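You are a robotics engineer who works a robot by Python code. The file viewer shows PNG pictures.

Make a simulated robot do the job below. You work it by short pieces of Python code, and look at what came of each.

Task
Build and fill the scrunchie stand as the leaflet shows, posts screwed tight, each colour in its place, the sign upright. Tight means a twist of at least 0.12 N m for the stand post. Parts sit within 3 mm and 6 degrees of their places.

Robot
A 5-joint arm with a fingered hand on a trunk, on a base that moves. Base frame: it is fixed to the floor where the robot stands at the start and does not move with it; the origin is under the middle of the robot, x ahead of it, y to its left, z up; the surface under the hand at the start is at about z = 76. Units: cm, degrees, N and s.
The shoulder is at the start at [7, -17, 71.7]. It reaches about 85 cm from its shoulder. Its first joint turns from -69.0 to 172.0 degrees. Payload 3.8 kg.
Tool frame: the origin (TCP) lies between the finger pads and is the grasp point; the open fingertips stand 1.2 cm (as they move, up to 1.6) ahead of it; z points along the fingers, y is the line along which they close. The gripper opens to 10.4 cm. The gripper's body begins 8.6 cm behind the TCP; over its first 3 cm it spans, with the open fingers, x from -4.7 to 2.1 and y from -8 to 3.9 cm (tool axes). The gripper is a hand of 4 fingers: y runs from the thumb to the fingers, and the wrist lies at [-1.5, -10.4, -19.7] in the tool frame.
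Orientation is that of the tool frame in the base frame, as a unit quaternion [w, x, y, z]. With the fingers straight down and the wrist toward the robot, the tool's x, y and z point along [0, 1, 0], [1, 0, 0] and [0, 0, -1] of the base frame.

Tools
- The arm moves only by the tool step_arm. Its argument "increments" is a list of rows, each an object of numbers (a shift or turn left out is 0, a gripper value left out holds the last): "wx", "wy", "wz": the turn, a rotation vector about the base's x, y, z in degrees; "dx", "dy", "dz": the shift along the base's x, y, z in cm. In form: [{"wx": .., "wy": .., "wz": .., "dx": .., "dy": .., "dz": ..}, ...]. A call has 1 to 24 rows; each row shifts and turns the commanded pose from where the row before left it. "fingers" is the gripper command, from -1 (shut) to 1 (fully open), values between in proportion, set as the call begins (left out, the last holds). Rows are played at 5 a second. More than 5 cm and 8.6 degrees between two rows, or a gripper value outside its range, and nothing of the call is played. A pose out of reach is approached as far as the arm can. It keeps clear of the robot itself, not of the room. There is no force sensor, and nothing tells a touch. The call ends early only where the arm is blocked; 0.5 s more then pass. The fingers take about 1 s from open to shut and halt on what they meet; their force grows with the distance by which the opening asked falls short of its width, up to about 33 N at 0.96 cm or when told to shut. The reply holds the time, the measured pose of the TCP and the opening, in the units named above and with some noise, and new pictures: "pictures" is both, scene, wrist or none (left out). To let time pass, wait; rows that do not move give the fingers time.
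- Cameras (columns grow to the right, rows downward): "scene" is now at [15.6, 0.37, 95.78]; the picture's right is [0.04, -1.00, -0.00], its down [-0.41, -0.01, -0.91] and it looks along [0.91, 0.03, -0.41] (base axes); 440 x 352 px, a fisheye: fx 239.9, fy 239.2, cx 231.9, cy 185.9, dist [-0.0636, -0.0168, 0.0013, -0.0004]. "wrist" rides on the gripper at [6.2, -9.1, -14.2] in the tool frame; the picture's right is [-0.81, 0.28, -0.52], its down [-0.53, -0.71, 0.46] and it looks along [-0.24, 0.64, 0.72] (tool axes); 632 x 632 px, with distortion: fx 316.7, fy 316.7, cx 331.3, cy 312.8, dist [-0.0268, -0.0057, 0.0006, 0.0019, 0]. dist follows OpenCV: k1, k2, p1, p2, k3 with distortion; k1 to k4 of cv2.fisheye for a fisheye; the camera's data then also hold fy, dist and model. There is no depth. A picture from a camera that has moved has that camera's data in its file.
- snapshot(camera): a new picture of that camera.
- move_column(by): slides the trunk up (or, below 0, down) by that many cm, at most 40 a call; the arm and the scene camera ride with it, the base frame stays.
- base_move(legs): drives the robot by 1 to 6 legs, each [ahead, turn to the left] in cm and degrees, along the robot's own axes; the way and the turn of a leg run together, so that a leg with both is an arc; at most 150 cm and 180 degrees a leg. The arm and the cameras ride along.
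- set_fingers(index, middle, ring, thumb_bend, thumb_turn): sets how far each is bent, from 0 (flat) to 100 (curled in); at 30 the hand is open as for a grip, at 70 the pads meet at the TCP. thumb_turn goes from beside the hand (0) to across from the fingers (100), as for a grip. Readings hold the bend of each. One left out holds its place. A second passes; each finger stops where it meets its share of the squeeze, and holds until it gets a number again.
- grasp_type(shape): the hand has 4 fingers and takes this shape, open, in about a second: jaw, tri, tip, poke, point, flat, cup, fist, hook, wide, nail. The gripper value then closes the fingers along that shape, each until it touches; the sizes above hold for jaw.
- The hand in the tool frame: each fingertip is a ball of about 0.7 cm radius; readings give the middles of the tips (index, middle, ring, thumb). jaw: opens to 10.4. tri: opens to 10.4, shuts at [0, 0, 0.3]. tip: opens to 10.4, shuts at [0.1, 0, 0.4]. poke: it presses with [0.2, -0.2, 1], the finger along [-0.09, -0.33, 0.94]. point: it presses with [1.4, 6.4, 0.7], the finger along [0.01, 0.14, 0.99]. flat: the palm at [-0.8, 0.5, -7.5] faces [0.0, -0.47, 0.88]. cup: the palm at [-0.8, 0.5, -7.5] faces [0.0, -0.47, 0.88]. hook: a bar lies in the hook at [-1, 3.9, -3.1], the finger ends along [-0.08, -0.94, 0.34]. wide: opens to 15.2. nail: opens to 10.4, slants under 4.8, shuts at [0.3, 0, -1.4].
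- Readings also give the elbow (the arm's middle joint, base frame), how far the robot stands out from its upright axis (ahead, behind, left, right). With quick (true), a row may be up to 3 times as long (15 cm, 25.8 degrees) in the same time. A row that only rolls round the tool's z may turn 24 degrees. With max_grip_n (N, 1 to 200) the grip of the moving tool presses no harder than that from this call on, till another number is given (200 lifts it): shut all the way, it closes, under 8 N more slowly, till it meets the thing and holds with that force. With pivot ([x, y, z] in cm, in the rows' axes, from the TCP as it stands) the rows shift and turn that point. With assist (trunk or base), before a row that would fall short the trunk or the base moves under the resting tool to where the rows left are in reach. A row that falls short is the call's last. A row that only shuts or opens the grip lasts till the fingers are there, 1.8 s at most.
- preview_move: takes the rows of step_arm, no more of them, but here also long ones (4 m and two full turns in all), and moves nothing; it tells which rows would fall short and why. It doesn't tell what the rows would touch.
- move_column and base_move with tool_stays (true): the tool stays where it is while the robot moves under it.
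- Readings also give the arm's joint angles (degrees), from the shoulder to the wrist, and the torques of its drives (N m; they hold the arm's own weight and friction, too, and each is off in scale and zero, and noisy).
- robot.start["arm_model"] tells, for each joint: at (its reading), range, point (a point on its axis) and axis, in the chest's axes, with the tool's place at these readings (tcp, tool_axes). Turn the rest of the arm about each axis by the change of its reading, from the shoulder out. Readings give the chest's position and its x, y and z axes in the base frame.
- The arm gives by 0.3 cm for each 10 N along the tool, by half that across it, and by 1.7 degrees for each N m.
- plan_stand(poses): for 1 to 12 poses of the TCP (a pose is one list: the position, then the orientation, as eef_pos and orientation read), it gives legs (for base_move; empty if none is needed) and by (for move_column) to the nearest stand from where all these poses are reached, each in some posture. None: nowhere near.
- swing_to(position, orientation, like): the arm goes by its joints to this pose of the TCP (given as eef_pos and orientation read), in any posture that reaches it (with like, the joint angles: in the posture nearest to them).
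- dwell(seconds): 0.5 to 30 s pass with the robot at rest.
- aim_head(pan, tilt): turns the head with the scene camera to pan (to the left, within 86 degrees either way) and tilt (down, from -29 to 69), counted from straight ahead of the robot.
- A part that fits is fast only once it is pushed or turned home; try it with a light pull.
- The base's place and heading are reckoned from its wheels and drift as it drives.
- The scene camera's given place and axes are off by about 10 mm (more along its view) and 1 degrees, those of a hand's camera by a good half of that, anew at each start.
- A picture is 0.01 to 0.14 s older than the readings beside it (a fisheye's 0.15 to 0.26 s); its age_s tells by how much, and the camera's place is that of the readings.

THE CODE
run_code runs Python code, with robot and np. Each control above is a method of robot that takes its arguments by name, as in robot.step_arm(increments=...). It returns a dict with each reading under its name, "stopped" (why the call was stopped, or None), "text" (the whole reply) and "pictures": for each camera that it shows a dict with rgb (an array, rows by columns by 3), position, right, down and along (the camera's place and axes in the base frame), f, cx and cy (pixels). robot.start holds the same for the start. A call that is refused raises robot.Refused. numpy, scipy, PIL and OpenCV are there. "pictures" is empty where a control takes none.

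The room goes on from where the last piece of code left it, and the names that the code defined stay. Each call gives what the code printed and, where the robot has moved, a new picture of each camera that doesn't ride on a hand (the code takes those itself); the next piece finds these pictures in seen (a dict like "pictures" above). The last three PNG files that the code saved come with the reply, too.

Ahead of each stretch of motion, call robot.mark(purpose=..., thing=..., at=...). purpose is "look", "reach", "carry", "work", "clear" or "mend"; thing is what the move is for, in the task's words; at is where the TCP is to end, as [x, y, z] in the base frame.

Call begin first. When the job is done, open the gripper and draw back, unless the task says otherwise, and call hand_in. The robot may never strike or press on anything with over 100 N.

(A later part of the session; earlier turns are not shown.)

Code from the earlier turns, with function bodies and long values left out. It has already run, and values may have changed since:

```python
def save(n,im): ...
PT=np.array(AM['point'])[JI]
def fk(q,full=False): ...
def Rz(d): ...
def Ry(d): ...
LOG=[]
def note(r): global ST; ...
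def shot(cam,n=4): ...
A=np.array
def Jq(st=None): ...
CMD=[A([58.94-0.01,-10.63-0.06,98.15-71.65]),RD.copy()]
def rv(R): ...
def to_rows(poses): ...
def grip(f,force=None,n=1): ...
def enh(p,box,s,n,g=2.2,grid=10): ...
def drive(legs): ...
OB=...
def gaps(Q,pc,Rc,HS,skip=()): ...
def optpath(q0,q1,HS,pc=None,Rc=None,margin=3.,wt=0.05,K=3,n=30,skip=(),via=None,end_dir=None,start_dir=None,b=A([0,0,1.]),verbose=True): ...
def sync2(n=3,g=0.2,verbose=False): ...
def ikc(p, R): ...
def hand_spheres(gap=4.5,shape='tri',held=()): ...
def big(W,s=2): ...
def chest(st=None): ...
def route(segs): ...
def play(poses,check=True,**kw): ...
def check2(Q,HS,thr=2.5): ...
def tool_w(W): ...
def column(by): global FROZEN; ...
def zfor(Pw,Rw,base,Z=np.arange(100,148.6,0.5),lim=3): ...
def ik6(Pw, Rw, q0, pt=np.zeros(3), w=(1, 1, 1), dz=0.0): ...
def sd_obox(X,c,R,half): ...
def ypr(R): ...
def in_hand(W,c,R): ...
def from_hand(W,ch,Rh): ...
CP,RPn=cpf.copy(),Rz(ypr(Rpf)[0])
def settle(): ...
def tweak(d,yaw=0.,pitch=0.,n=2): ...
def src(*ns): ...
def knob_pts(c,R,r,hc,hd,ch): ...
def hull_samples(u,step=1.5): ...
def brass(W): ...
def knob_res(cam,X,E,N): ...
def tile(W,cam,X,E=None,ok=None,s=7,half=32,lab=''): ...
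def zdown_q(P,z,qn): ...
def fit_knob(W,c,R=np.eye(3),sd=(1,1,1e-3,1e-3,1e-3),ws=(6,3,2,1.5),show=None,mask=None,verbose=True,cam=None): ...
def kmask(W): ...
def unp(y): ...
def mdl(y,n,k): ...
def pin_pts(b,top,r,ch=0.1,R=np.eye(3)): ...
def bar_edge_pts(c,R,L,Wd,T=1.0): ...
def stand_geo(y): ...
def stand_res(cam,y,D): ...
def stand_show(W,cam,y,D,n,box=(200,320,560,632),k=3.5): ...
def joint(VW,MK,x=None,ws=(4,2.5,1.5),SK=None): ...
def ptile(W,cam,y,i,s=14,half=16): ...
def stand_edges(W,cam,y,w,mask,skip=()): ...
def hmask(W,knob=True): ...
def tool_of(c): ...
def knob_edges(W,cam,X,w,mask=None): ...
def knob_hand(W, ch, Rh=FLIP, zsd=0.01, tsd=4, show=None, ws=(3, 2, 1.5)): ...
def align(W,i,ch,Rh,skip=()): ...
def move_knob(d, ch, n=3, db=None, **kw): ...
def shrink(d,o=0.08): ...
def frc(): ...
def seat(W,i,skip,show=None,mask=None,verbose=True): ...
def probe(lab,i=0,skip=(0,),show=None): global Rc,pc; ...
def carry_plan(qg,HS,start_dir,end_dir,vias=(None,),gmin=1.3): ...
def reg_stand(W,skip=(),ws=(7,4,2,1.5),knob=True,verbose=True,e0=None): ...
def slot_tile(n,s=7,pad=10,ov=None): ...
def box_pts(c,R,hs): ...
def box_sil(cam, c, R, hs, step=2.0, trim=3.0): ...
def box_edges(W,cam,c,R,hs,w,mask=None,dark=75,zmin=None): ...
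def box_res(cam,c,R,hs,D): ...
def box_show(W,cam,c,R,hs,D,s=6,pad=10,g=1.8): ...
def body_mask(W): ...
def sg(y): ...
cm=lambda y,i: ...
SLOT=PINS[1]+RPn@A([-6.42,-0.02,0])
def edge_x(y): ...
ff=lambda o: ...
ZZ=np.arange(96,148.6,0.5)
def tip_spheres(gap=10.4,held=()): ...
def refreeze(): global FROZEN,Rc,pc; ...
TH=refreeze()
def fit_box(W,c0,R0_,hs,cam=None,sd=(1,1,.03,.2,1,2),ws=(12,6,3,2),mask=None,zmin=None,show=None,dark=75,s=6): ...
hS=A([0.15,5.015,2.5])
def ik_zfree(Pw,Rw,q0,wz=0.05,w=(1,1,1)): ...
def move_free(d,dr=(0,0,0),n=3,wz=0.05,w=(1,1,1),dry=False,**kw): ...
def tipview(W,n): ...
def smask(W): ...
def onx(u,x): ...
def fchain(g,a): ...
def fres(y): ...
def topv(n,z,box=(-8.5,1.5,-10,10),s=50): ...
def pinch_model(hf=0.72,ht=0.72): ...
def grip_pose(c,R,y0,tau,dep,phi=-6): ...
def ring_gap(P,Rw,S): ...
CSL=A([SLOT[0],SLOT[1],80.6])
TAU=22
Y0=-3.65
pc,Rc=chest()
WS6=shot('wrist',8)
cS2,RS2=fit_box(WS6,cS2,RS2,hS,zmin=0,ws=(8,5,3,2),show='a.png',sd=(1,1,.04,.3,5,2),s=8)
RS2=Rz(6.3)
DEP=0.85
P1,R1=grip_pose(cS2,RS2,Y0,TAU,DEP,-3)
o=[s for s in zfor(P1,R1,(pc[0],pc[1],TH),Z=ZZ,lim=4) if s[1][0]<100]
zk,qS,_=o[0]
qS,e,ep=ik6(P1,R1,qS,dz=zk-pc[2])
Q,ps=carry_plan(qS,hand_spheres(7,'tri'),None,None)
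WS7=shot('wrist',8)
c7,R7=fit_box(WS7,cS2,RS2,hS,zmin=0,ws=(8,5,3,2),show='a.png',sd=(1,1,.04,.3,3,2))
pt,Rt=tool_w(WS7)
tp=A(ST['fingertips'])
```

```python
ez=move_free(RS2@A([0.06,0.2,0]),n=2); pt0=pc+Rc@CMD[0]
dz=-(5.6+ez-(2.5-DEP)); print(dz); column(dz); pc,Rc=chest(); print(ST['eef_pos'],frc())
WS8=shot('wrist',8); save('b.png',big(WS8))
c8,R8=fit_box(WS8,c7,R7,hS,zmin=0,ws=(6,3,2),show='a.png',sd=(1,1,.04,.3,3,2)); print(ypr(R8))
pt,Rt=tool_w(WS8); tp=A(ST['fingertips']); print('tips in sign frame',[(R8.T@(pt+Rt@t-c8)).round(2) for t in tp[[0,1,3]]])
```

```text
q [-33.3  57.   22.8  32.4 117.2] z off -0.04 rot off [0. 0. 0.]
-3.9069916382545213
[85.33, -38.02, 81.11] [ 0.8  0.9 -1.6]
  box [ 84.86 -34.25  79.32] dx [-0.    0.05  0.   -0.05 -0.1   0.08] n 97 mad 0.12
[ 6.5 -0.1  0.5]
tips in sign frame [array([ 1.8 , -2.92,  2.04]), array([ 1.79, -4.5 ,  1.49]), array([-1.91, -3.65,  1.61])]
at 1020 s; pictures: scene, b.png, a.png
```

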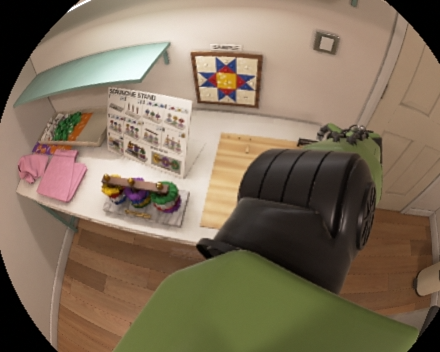

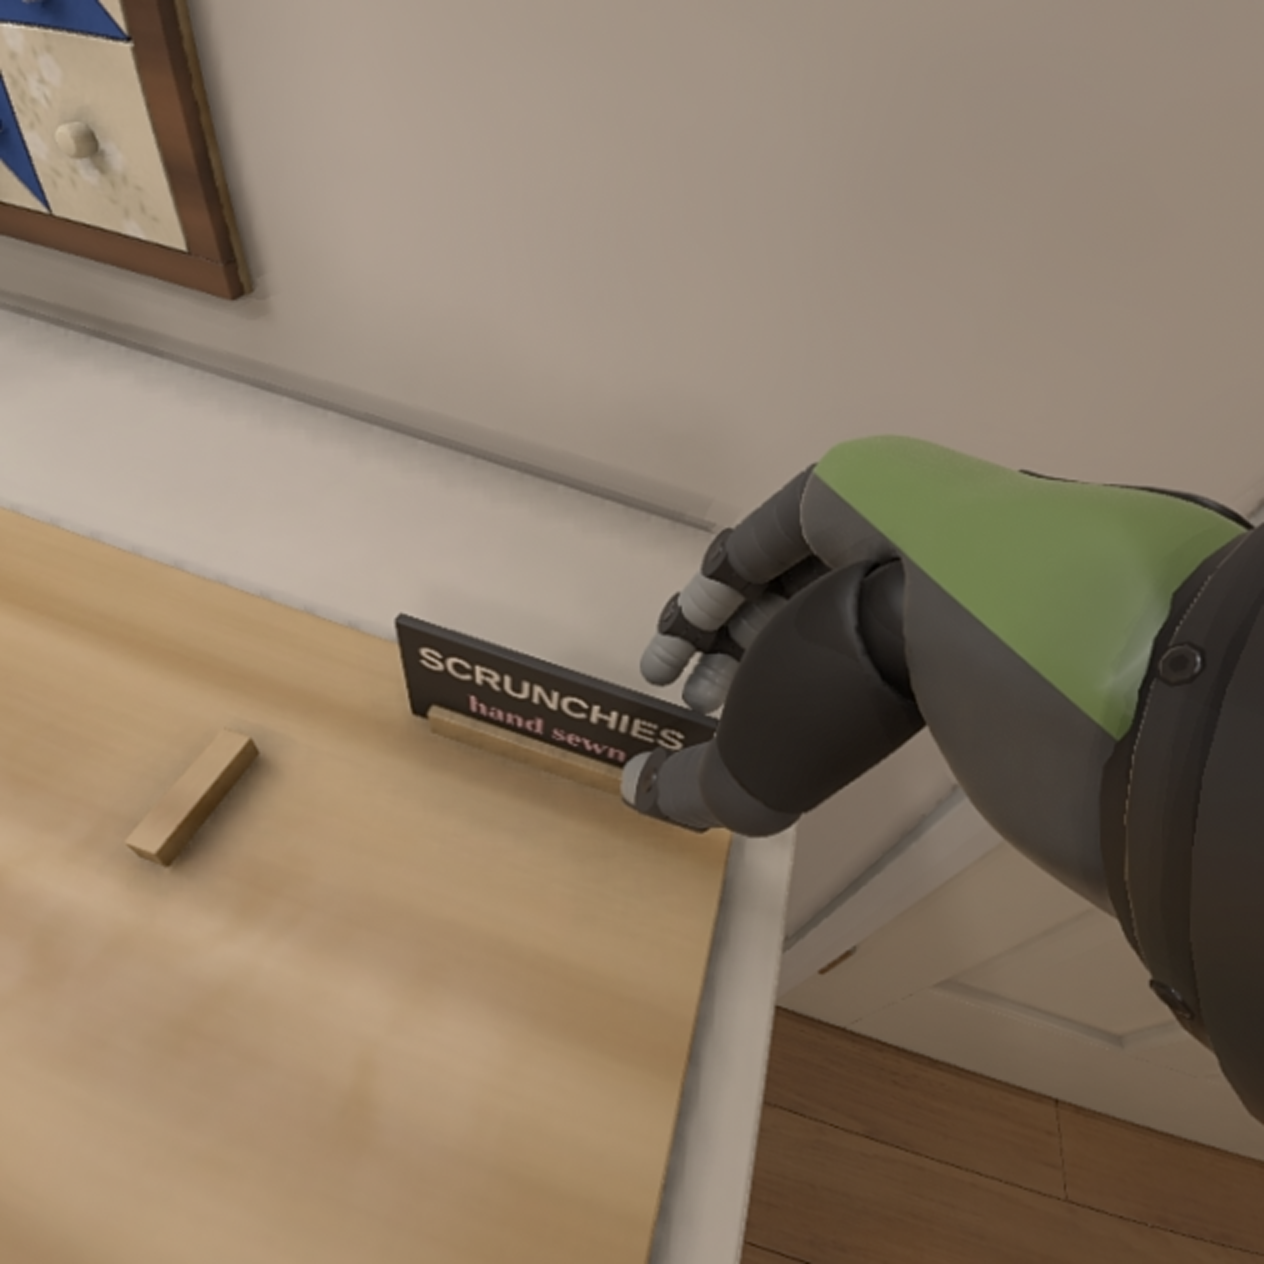

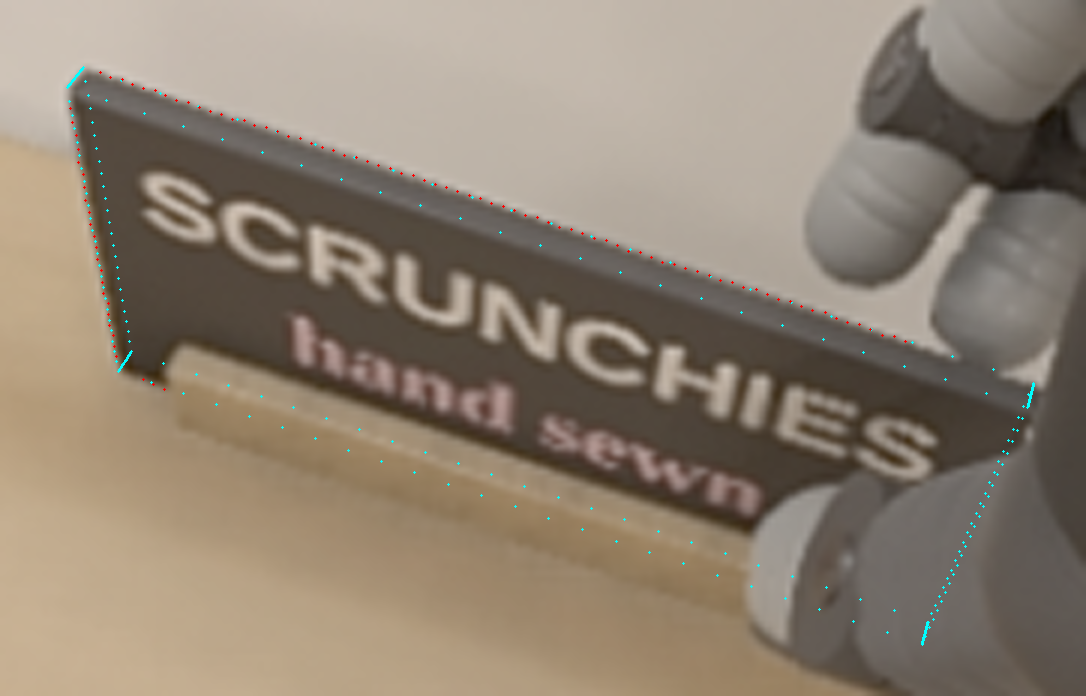

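```python
grip(-1.0,15); print(ST['finger_gap'],ST['fingertips'],ST['eef_pos'],frc(),ST['bend'])
WS9=shot('wrist',8); save('b.png',big(WS9))
c9,R9=fit_box(WS9,c8,R8,hS,zmin=0,ws=(6,3,2),show='a.png',sd=(1,1,.06,1,4,3)); print(ypr(R9))
pt,Rt=tool_w(WS9); tp=A(ST['fingertips']); print('tips in sign frame',[(R9.T@(pt+Rt@t-c9)).round(2) for t in tp[[0,1,3]]])
```

```text
0.0 [[0.87, 0.51, 0.46], [-0.91, 0.48, 0.45], [-2.46, -0.71, -5.57], [0.01, -0.95, 0.3]] [85.28, -37.97, 81.16] [-0.2 -0.  -0.5] [69.0, 70.0, 96.0, 68.0, 100.0]
  box [ 84.88 -34.43  79.32] dx [ 0.02 -0.18  0.   -0.54 -4.71 -0.25] n 83 mad 0.12
[ 6.2 -0.6 -4.2]
tips in sign frame [array([ 0.75, -2.72,  1.84]), array([ 0.68, -4.36,  1.15]), array([-0.73, -3.56,  1.68])]
at 1022 s; pictures: scene, b.png, a.png
```

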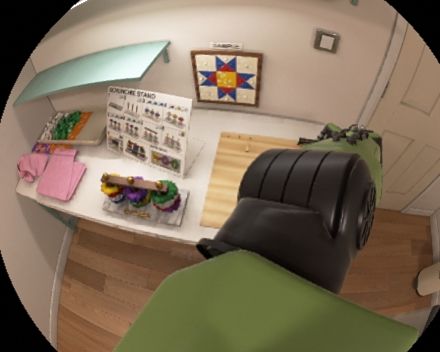

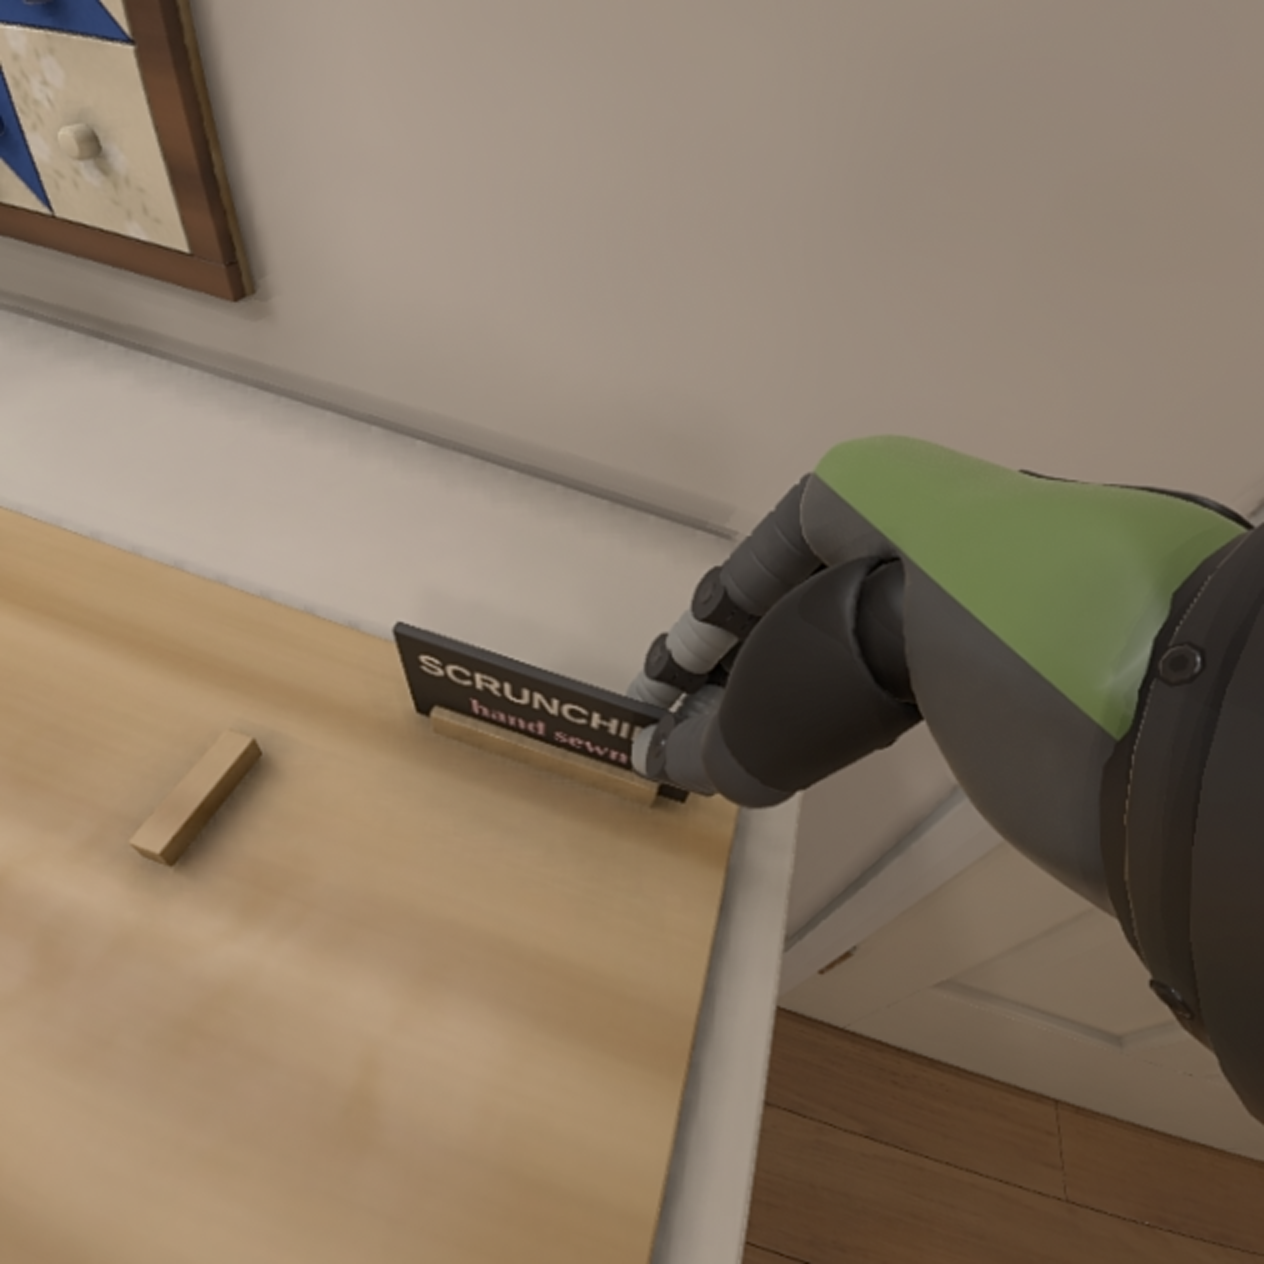

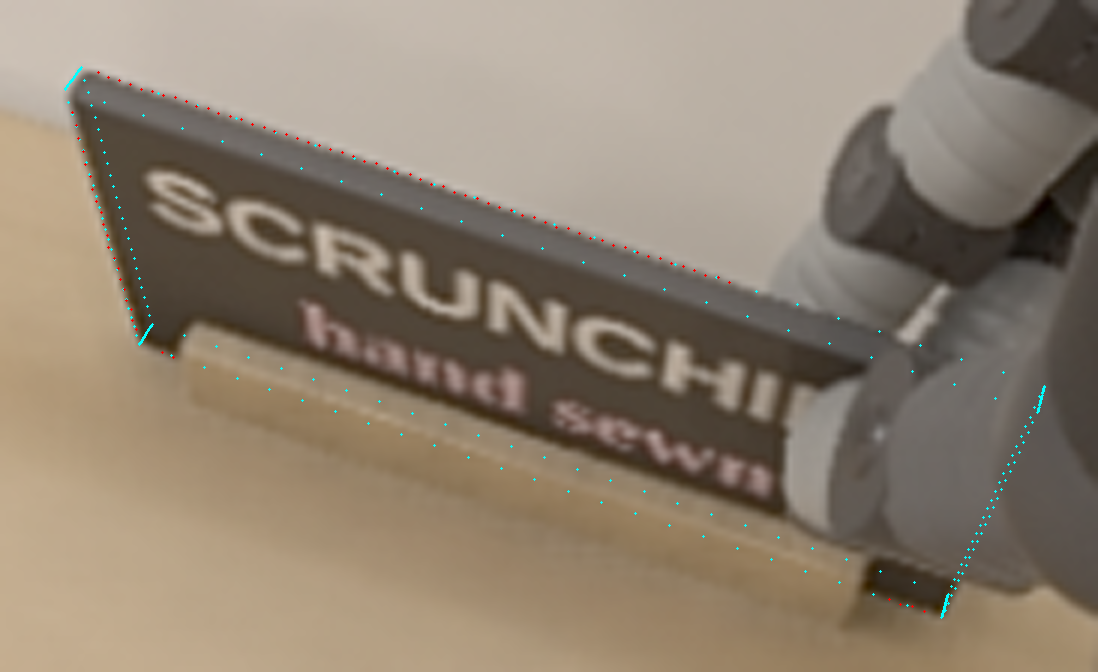

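```python
robot.mark(purpose='carry',thing='sign to the slot of the stand',at=[39.4,16.8,82.6])
SH9=in_hand(WS9,c9,R9)
column(3.0); pc,Rc=chest(); print(ST['fingertips'],ST['eef_pos'],frc())
WS10=shot('wrist',8); save('b.png',big(WS10))
c10,R10=fit_box(WS10,*from_hand(WS10,*SH9),hS,ws=(10,6,3,2),show='a.png',sd=(1,1,1,3,6,4)); print(ypr(R10))
pt,Rt=tool_w(WS10); tp=A(ST['fingertips']); print('tips in sign frame',[(R10.T@(pt+Rt@t-c10)).round(2) for t in tp[[0,1,3]]])
```

```text
[[0.76, 0.48, 0.5], [-0.88, 0.47, 0.27], [-2.52, -0.6, -6.41], [-0.04, -0.92, 0.18]] [85.11, -38.0, 84.1] [ 0.8 -1.1 -3.5]
  box [ 84.62 -34.4   82.1 ] dx [-0.11 -0.05 -0.08 -0.53  3.48  1.89] n 147 mad 0.12
[ 8.1 -1.2 -0.8]
tips in sign frame [array([ 0.64, -2.81,  1.85]), array([ 0.57, -4.41,  1.4 ]), array([-0.8 , -3.61,  1.77])]
at 1023 s; pictures: scene, b.png, a.png
```

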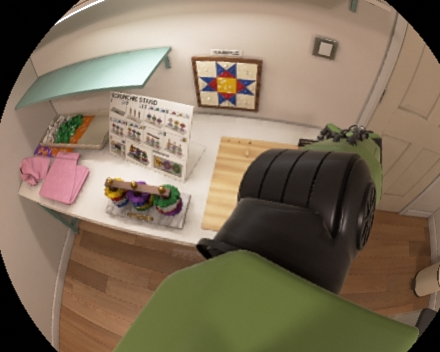

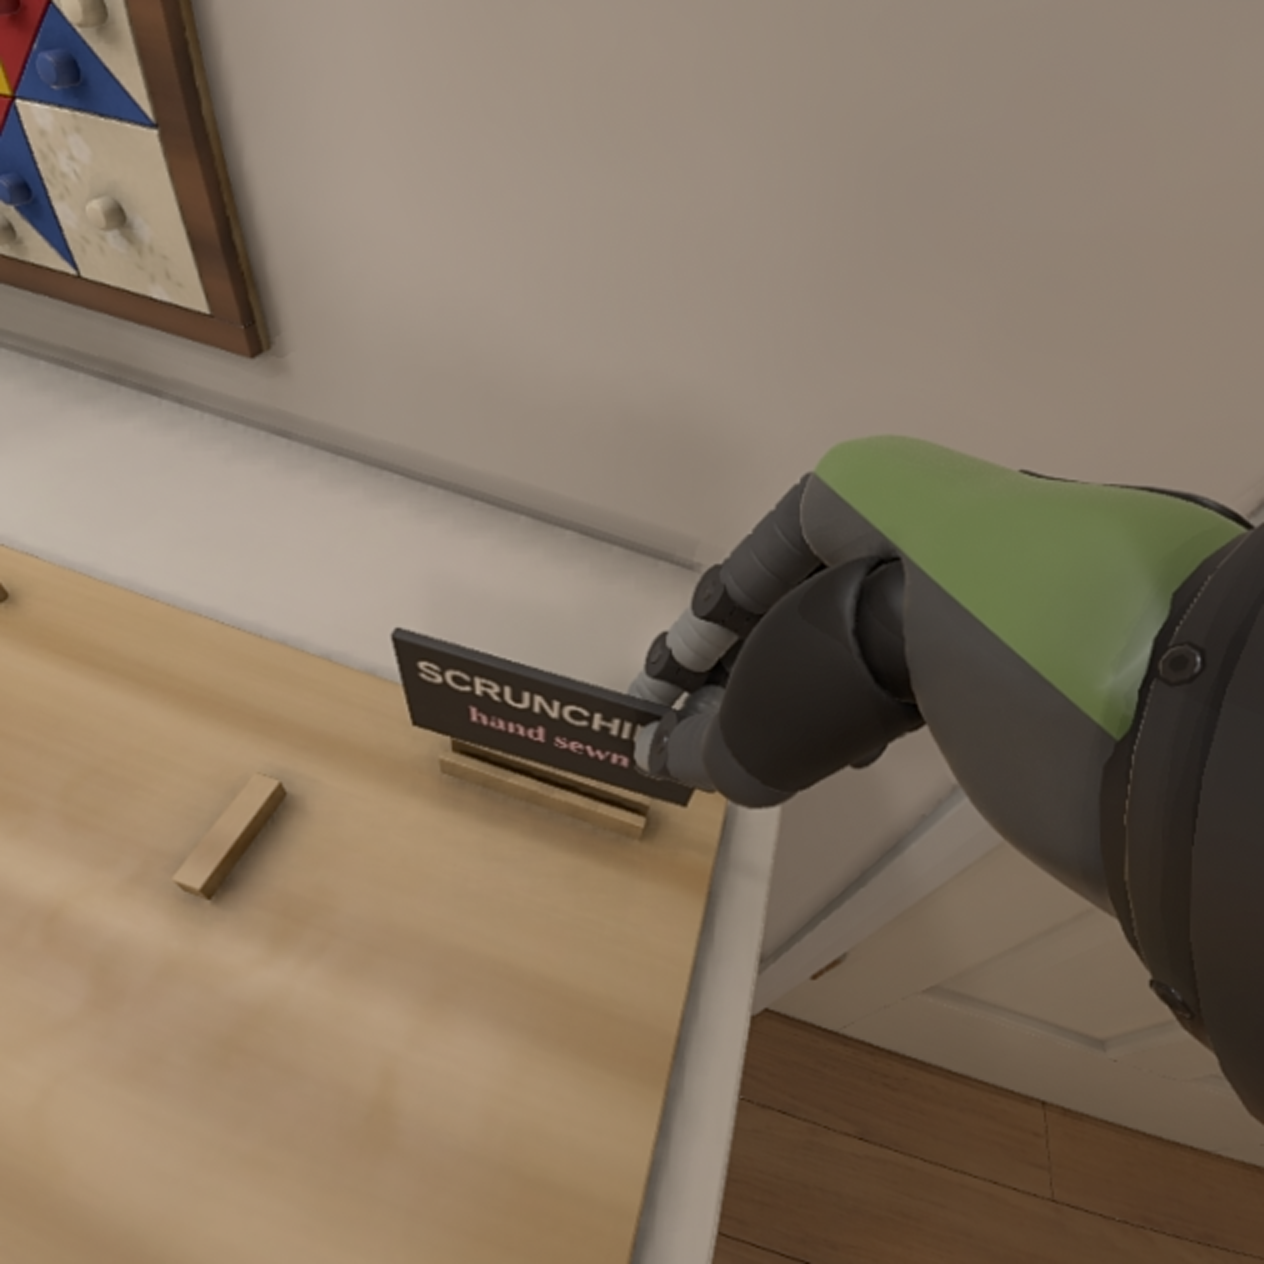

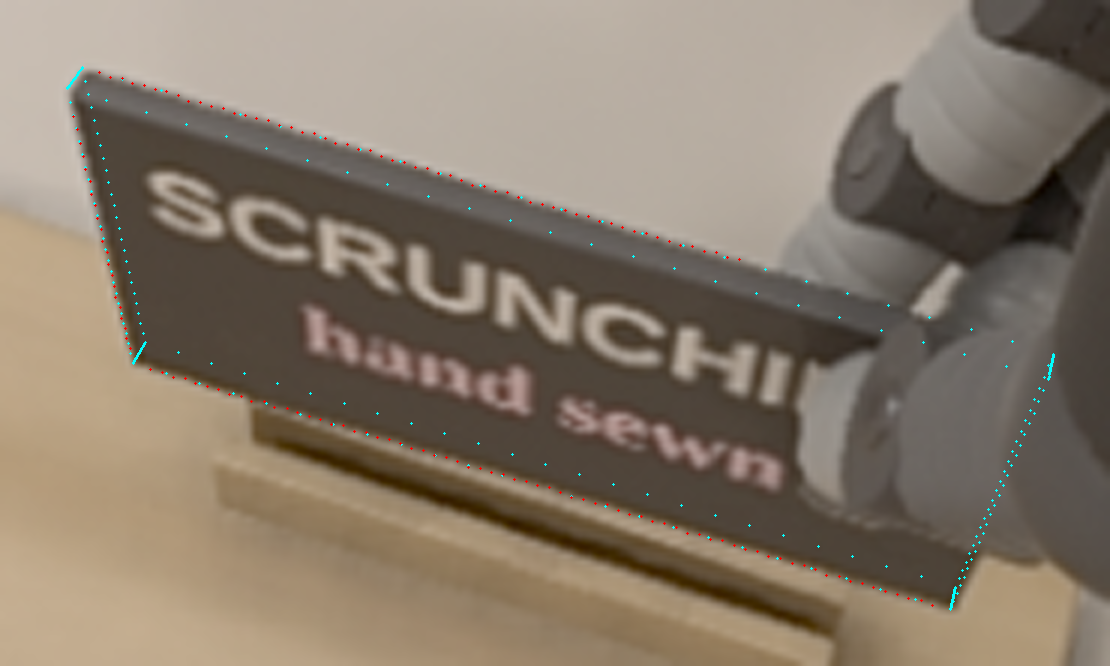

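```python
SH=in_hand(WS10,c10,R10)
def tool_for_sign(c,R,SH):
    Rw=R@SH[1].T; return c-Rw@SH[0],Rw
HSS=hand_spheres(0.3,'tri',held=[[*(SH[0]+SH[1]@A([0,y_,z_])),0.6] for y_ in np.linspace(-4.6,4.6,7) for z_ in (-2.1,0,2.1)])
if 'sign' in OB: del OB['sign']
OB['holder']=lambda X:sd_obox(X,A([84.8,-34.3,77.3]),RS2,A([0.8,4.2,0.8]))
SM=pinch_model(0.5,0.93); SO=pinch_model(0.95,1.0)
for lean in (0,-2,-4):
    P2,R2=tool_for_sign(CSL+RPn@A([2.5*np.sin(np.radians(lean)),0,0]),RPn@Ry(lean),SH); print('lean',lean,ring_gap(P2,R2,SM),ring_gap(P2+[0,0,.4],R2,SO))
    for th in (114,118,122,126):
        print('  ',th,[(round(z,1),q.round(0).tolist(),round(s,1)) for z,q,s in zfor(P2,R2,(pc[0],pc[1],th),Z=ZZ,lim=2)])
```

```text
lean 0 {'L': 9.44, 'M': 0.44, 'R': 0.19, 'bar': 1.49} {'L': 9.25, 'M': 0.27, 'R': 0.36, 'bar': 1.45}
Traceback (most recent call last):
  File "code399", line 11, in <module>
    print('  ',th,[(round(z,1),q.round(0).tolist(),round(s,1)) for z,q,s in zfor(P2,R2,(pc[0],pc[1],th),Z=ZZ,lim=2)])
                                                                            ~~~~^^^^^^^^^^^^^^^^^^^^^^^^^^^^^^^^^^^
  File "code259", line 2, in zfor
    bx,by,th=base; Rc=Rz(th); pcs=np.c_[0*Z+bx,0*Z+by,Z]; P=(A(Pw)-pcs)@Rc; q,r_=ikc(P,np.tile(Rc.T@Rw,(len(Z),1,1))); out=[]
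                                                                                 ~~~^^^^^^^^^^^^^^^^^^^^^^^^^^^^^^^^^
  File "code165", line 12, in ikc
    D=p+R@WT-SH; d=np.linalg.norm(D,axis=1); ok=(d<DE[i0])&(d>DE[-1]); qe=np.interp(-d,-DE[i0:],QE[i0:]); te=np.radians(qe-Q0[2])
      ~~~~~~^~~
ValueError: setting an array element with a sequence. The requested array has an inhomogeneous shape after 2 dimensions. The detected shape was (2, 3) + inhomogeneous part.
at 1023 s; pictures: none, as the robot has not moved
```

```python
SGH=SH; SH=A(PT[1],float).copy(); print(SH,PT[:3])
for q in ([-33,57,22,33,117],[-44,54,126,-101,158]):
    p_,R_=fk(A(q,float)); qq,r_=ikc(p_[None],R_[None]); print(qq[:,0].round(2),r_.round(3).ravel())
for lean in (0,-2,-4):
    P2,R2=tool_for_sign(CSL+RPn@A([2.5*np.sin(np.radians(lean)),0,0]),RPn@Ry(lean),SGH); print('lean',lean,ring_gap(P2,R2,SM),ring_gap(P2+[0,0,.4],R2,SO))
    for th in (114,118,122,126):
        print('  ',th,[(round(z,1),q.round(0).tolist(),round(s,1)) for z,q,s in zfor(P2,R2,(pc[0],pc[1],th),Z=ZZ,lim=2)])
```

```text
[  7.   -16.95   0.01] [[  7.   -10.03   0.01]
 [  7.   -16.95   0.01]
 [ 32.25 -14.25  22.74]]
[[183.05 122.98  22.14 -52.91 -85.6 ]
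 [-33.1   57.03  22.14  32.92 117.07]] [20.753  0.061]
[[ -89.41  125.98  126.    -75.16 -120.2 ]
 [ -43.99   54.04  126.   -101.    158.01]] [-29.332  -0.035]
lean 0 {'L': 9.44, 'M': 0.44, 'R': 0.19, 'bar': 1.49} {'L': 9.25, 'M': 0.27, 'R': 0.36, 'bar': 1.45}
   114 [(np.float64(123.2), [-35.0, 52.0, 132.0, -104.0, 147.0], np.float64(2.3))]
   118 [(np.float64(125.9), [-41.0, 54.0, 128.0, -99.0, 155.0], np.float64(2.3))]
   122 [(np.float64(128.1), [-46.0, 54.0, 124.0, -95.0, 162.0], np.float64(2.1))]
   126 [(np.float64(130.0), [-50.0, 54.0, 121.0, -91.0, 167.0], np.float64(2.0))]
lean -2 {'L': 9.5, 'M': 0.62, 'R': 0.47, 'bar': 1.88} {'L': 9.31, 'M': 0.45, 'R': 0.63, 'bar': 1.8}
   114 [(np.float64(121.2), [-34.0, 54.0, 135.0, -109.0, 147.0], np.float64(2.5))]
   118 [(np.float64(124.1), [-40.0, 55.0, 130.0, -104.0, 155.0], np.float64(2.4))]
   122 [(np.float64(126.5), [-46.0, 55.0, 127.0, -99.0, 162.0], np.float64(2.3))]
   126 [(np.float64(128.6), [-50.0, 55.0, 123.0, -95.0, 167.0], np.float64(2.2))]
lean -4 {'L': 9.56, 'M': 0.82, 'R': 0.76, 'bar': 2.28} {'L': 9.37, 'M': 0.64, 'R': 0.88, 'bar': 2.11}
   114 []
   118 [(np.float64(122.4), [-40.0, 56.0, 133.0, -108.0, 154.0], np.float64(2.7))]
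   122 [(np.float64(125.0), [-45.0, 56.0, 129.0, -103.0, 161.0], np.float64(2.7))]
   126 [(np.float64(127.2), [-50.0, 56.0, 126.0, -99.0, 167.0], np.float64(2.4))]
at 1023 s; pictures: none, as the robot has not moved
```

```python
LEAN=-2.5; TH2=120.
def sign_target(slot,Rn,lean=LEAN,zb=78.1):
    R=Rn@Ry(lean); b=A([slot[0],slot[1],78.75])+R@A([0,0,zb-78.75]); return b+R@A([0,0,2.5]),R
P2,R2=tool_for_sign(*sign_target(SLOT,RPn),SGH); z2,q2,_=zfor(P2,R2,(pc[0],pc[1],TH2),Z=ZZ,lim=2)[0]; print(z2,q2.round(0),P2.round(1),pc)
p_,R_=fk(q2); qI,e,ep=ik6(pc+Rc@(p_+[0,0,7.5]),Rc@R_,q2,w=(1,1,1)); print(qI.round(0),e.round(1),ep)
for th in np.linspace(TH,TH2+2,9):
    g,p,R=gaps(A([qI]),pc,Rz(th),HSS); print(round(th),(pc+Rz(th)@p[0]).round(1),{k:round(float(v.min()),1) for k,v in g.items() if v.min()<7})
Q,ps=carry_plan(qI,HSS,[-0.5,0.1,0.8],None,gmin=0.8); print(A(Q)[::11].round(0)); print(robot.preview_move(increments=to_rows(ps)[:24])['text'][:200])
```

```text
124.99893371255313 [ -43.   55.  129. -102.  158.] [39.3 16.7 82.6] [  9.93     -26.08     135.405115]
[ -51.   70.  141. -113.  170.] [-0.5 -9.1  3.5] 0.003374776727469396
73 [ 61.3 -18.3 100.5] {}
79 [ 60.1 -12.8 100.5] {}
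85 [ 58.5  -7.6 100.5] {}
91 [ 56.2  -2.5 100.5] {}
98 [ 53.4   2.3 100.5] {}
104 [ 50.2   6.7 100.5] {'pR': 6.9, 'bar': 6.9, 'pinR': 5.3}
110 [ 46.5  10.8 100.5] {'pM': 6.2, 'pR': 4.9, 'bar': 6.2, 'pinM': 4.7, 'pinR': 3.7}
116 [ 42.3  14.5 100.5] {'pM': 6.0, 'pR': 6.3, 'bar': 6.5, 'pinM': 4.7, 'pinR': 5.2}
122 [ 37.8  17.7 100.5] {}
  gaps {'holder': 1.2} zmax 100.5
   rows 16
  gaps {'holder': 1.2} zmax 100.5
   rows 18
[[ 85.2 -37.9  84.2]
 [ 84.8 -36.9  85.5]
 [ 84.9 -33.8  86.2]
 [ 84.4 -29.7  86.4]
 [ 82.8 -25.6  86.6]
 [ 79.7 -22.7  87.4]
 [ 75.5 -21.   89.2]
 [ 70.7 -20.   92.1]
 [ 65.9 -19.1  95.9]
 [ 61.3 -18.3 100.5]]
[[ -33.   57.   23.   32.  117.]
 [ -45.   62.   36.   25.  125.]
 [ -53.   69.   49.   13.  132.]
 [ -58.   75.   62.   -3.  138.]
 [ -61.   79.   76.  -21.  143.]
 [ -62.   81.   89.  -41.  148.]
 [ -61.   81.  102.  -61.  151.]
 [ -59.   78.  115.  -80.  156.]
 [ -55.   74.  128.  -98.  161.]
 [ -51.   70.  141. -113.  170.]]
would fall short: row 5, 6, 7, 8, 9, 10, 11, 12, 13, 14, 15 (row 5: the arm can't take that pose from this posture; short by 2.7 cm and 4.0 degrees; another posture of the arm reaches the last pose; w
at 1023 s; pictures: scene
```

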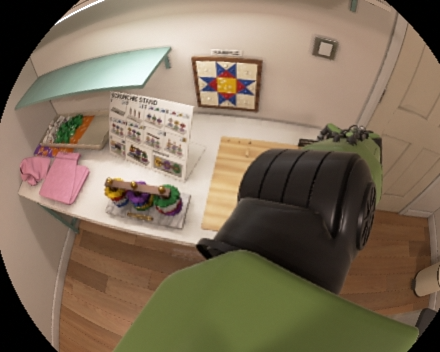

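```python
UP=7.3; pcU=pc+[0,0,UP]; q0=ik_zfree(pc+Rc@CMD[0],Rc@CMD[1],Jq(),wz=3)[0]; print(q0.round(1))
for th in np.linspace(TH,TH2+2,9):
    g,p,R=gaps(A([q2]),pcU,Rz(th),HSS); print(round(th),(pcU+Rz(th)@p[0]).round(1),{k:round(float(v.min()),1) for k,v in g.items() if v.min()<5})
cands={'joint':list(q0+(q2-q0)*np.linspace(0,1,80)[:,None])}
for wt in (0.0,0.02,0.05): cands['opt%.2f'%wt]=optpath(q0,q2,HSS,pc=pcU,Rc=Rc,margin=4.,wt=wt,b=-SGH[1][:,2],verbose=False)
for n,Q in cands.items():
    g,p,R=gaps(A(Q),pcU,Rc,HSS); ps=route([(Q,4.0)]); up=np.einsum('ij,njk,k->ni',Rc,R,SGH[1][:,2]); print(n,len(ps),'gap',round(min(v.min() for v in g.values()),1),'sign tilt',np.degrees(np.arccos(up[:,2].min())).round(0),'z',(p[:,2].min()+pcU[2]).round(1),A(Q)[len(Q)//2].round(0),robot.preview_move(increments=to_rows(ps)[:24])['text'][:130])
```

```text
[-33.3  57.   22.8  32.4 117.2]
73 [ 61.3 -18.3 100.3] {}
79 [ 60.1 -12.8 100.3] {}
85 [ 58.5  -7.6 100.3] {}
91 [ 56.2  -2.5 100.3] {}
98 [ 53.4   2.3 100.3] {}
104 [ 50.2   6.7 100.3] {'pinR': 4.7}
110 [ 46.5  10.8 100.3] {'pR': 4.7, 'pinM': 3.8, 'pinR': 3.5}
116 [ 42.3  14.5 100.3] {'pinM': 4.0}
122 [ 37.8  17.7 100.3] {}
joint 15 gap 4.6 sign tilt 3.0 z 87.0 [-38.  56.  77. -36. 138.] every row is in reach
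fingertips at the last pose, as now bent (base frame): [[62.2, -18.0, 92.9], [61.1, -19.3, 92.4], [57.1, -21
opt0.00 14 gap 5.6 sign tilt 18.0 z 89.6 [-58.  70.  88. -40. 139.] would fall short: row 4, 5, 6, 7, 8, 9, 10, 11, 12, 13 (row 4: the arm can't take that pose from this posture; short by 3.5 cm and
opt0.02 13 gap 6.4 sign tilt 8.0 z 89.1 [-53.  66.  86. -39. 152.] would fall short: row 4, 5, 6, 7, 8, 9, 10, 11, 12 (row 4: the arm can't take that pose from this posture; short by 3.5 cm and 7.0
opt0.05 14 gap 6.2 sign tilt 5.0 z 88.9 [-49.  63.  84. -43. 155.] every row is in reach
fingertips at the last pose, as now bent (base frame): [[62.2, -18.1, 92.9], [61.1, -19.3, 92.4], [57.1, -21
at 1023 s; pictures: scene
```

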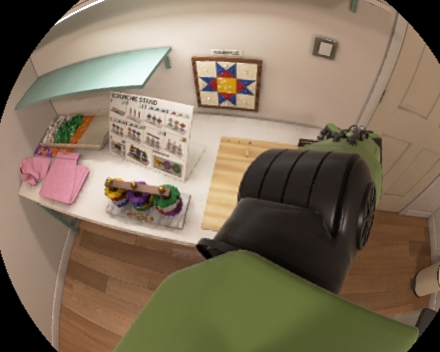

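```python
column(UP); pc,Rc=chest(); play(route([(cands['joint'],3.5)])); print(Jq(),ST['eef_pos'],ST['fingertips'])
WS11=shot('wrist',6); c11,R11=fit_box(WS11,*from_hand(WS11,*SGH),hS,ws=(8,5,3,2),show='a.png',sd=(1,1,1,3,6,4)); s11=in_hand(WS11,c11,R11); dr=np.degrees(rv(SGH[1].T@s11[1])); print((s11[0]-SGH[0]).round(2),dr.round(1))
if np.abs(dr).max()<5:
    drive([[0,TH2-TH+0.8]]); settle(); print(ST['eef_pos'],ST['chest position'],ST['chest axes'][0])
    WS12=shot('wrist',8); save('b.png',big(WS12))
```

```text
[ -44.5   56.4  129.6 -101.5  159.7] [61.23, -18.49, 100.33] [[0.9, 0.38, 0.5], [-1.0, 0.58, 0.43], [-2.58, -0.38, -6.68], [0.1, -0.85, 0.29]]
  box [ 63.49 -15.58  98.43] dx [-0.22  0.17  0.03  0.43  2.6   2.8 ] n 151 mad 0.12
[ 0.   -0.27 -0.06] [0.4 2.6 2.8]
t 1030.4 stopped None pos [39.27, 16.53, 100.29] q [-0.125, 0.663, 0.718, 0.172] gap 0.0 bend [69.0, 70.0, 100.0, 69.0, 100.0] 
  J [ -44.4   56.4  129.6 -101.5  159.6] T [-0.44  7.63  4.92 -0.6   0.14] robot [9.78, -26.39, 120.3] chest [9.92, -26.15, 142.74] [-0.5042, 0.8636, 0.0003]
base [  9.93 -26.08  73.17]
[39.28, 16.53, 100.3] [9.89, -26.13, 142.74] [-0.5034, 0.8641, 0.0001]
at 1031 s; pictures: scene, a.png, b.png
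```

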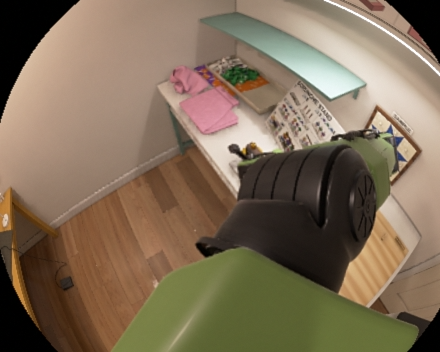

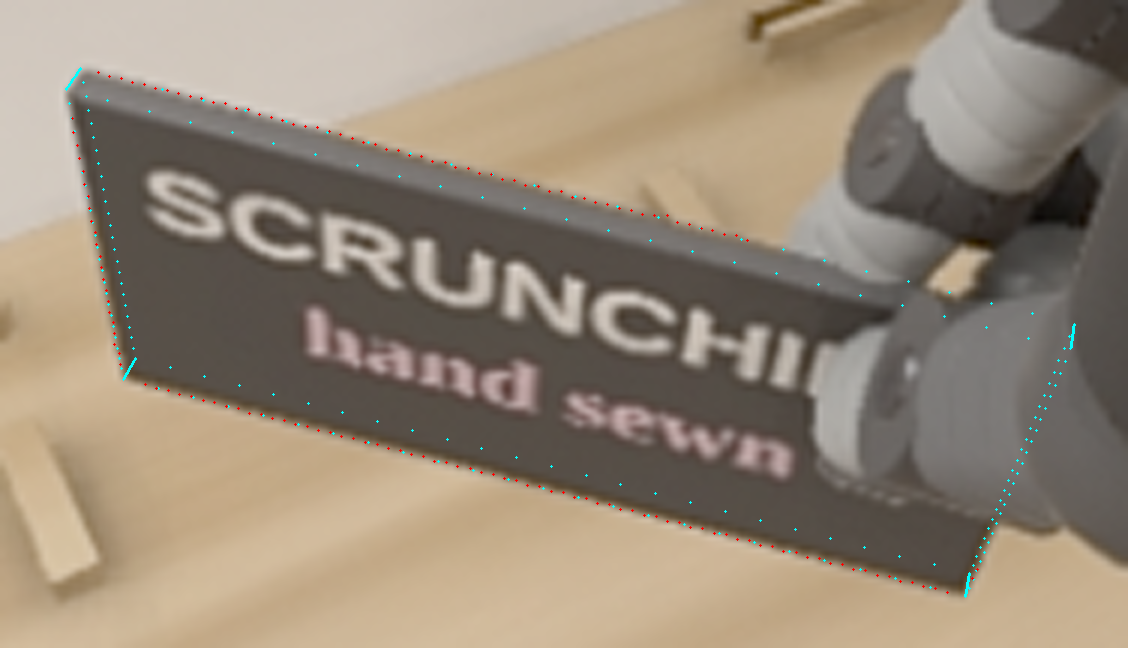

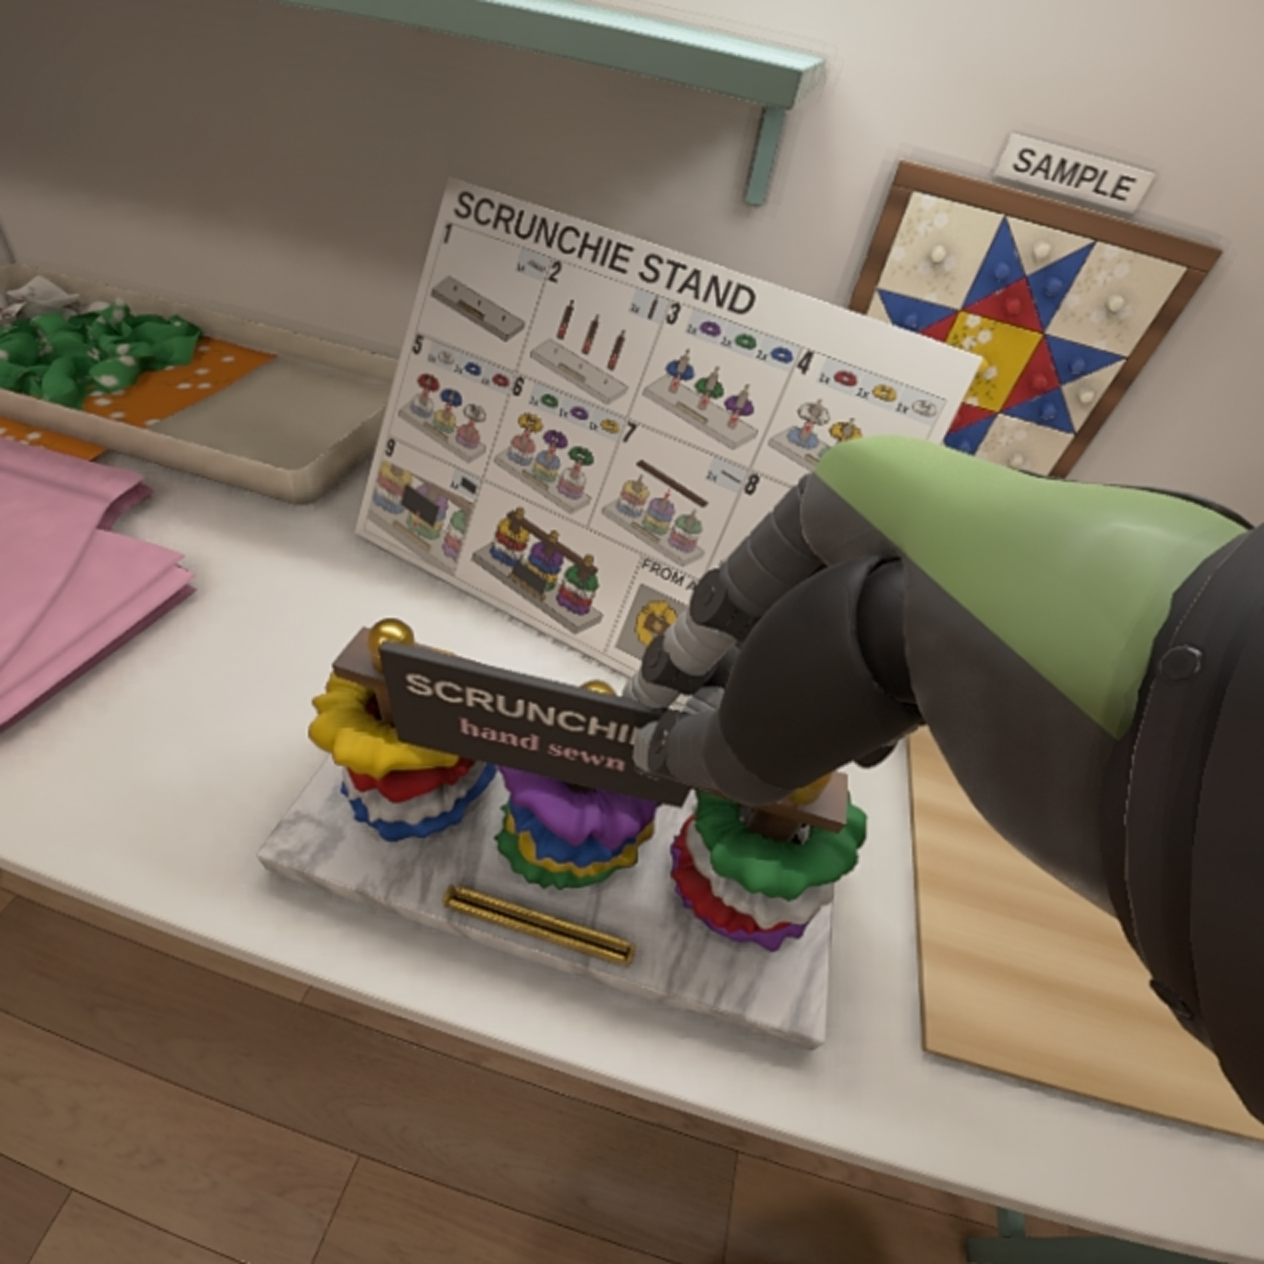

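```python
TH2=float(np.mean([np.degrees(np.arctan2(l['chest axes'][0][1],l['chest axes'][0][0])) for l in LOG[-2:]])); FROZEN=(A([9.9,-26.14,pc[2]]),Rz(TH2)); pc,Rc=FROZEN; sync2(6,0.3,verbose=True); print(TH2,(pc+Rc@CMD[0]).round(2),tool_w(WS12)[0].round(2),ST['fingertips'])
def sign_hand(W,SGH,show=None,ws=(10,6,3,2)):
    c,R=fit_box(W,*from_hand(W,*SGH),hS,ws=ws,show=show,sd=(1,1,1,3,6,4),dark=95); s=in_hand(W,c,R); tp=A(W['st']['fingertips'])
    print('  t',W['st']['t'],'in hand vs lift: d',(s[0]-SG0[0]).round(2),'rot',np.degrees(rv(SG0[1].T@s[1])).round(1),'tips',[(s[1].T@(t-s[0])).round(2).tolist() for t in tp[[0,1,3]]]); return s
SG0=SGH
s12=sign_hand(WS12,s11,show='a.png'); enh(WS12,(210,430,330,495),10,'b.png',g=1.5)
```

```text
sync2 dp [-0.18 -0.09  0.05] dR [-0.5 -0.4  0.5]
120.2508699717244 [ 39.3   16.68 100.35] [ 39.26  16.59 100.28] [[0.96, 0.27, 0.36], [-1.0, 0.58, 0.43], [-2.58, -0.38, -6.68], [-0.01, -0.93, 0.29]]
  box [38.34 20.37 98.41] dx [-0.22  0.15  0.05 -0.68  0.85 -1.47] n 116 mad 0.49
  t 1030.9 in hand vs lift: d [ 0.18 -0.48 -0.06] rot [-0.3  3.4  1.3] tips [[0.72, -2.87, 1.98], [0.99, -4.65, 1.15], [-0.5, -3.7, 1.53]]
at 1031 s; pictures: scene, a.png, b.png
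```

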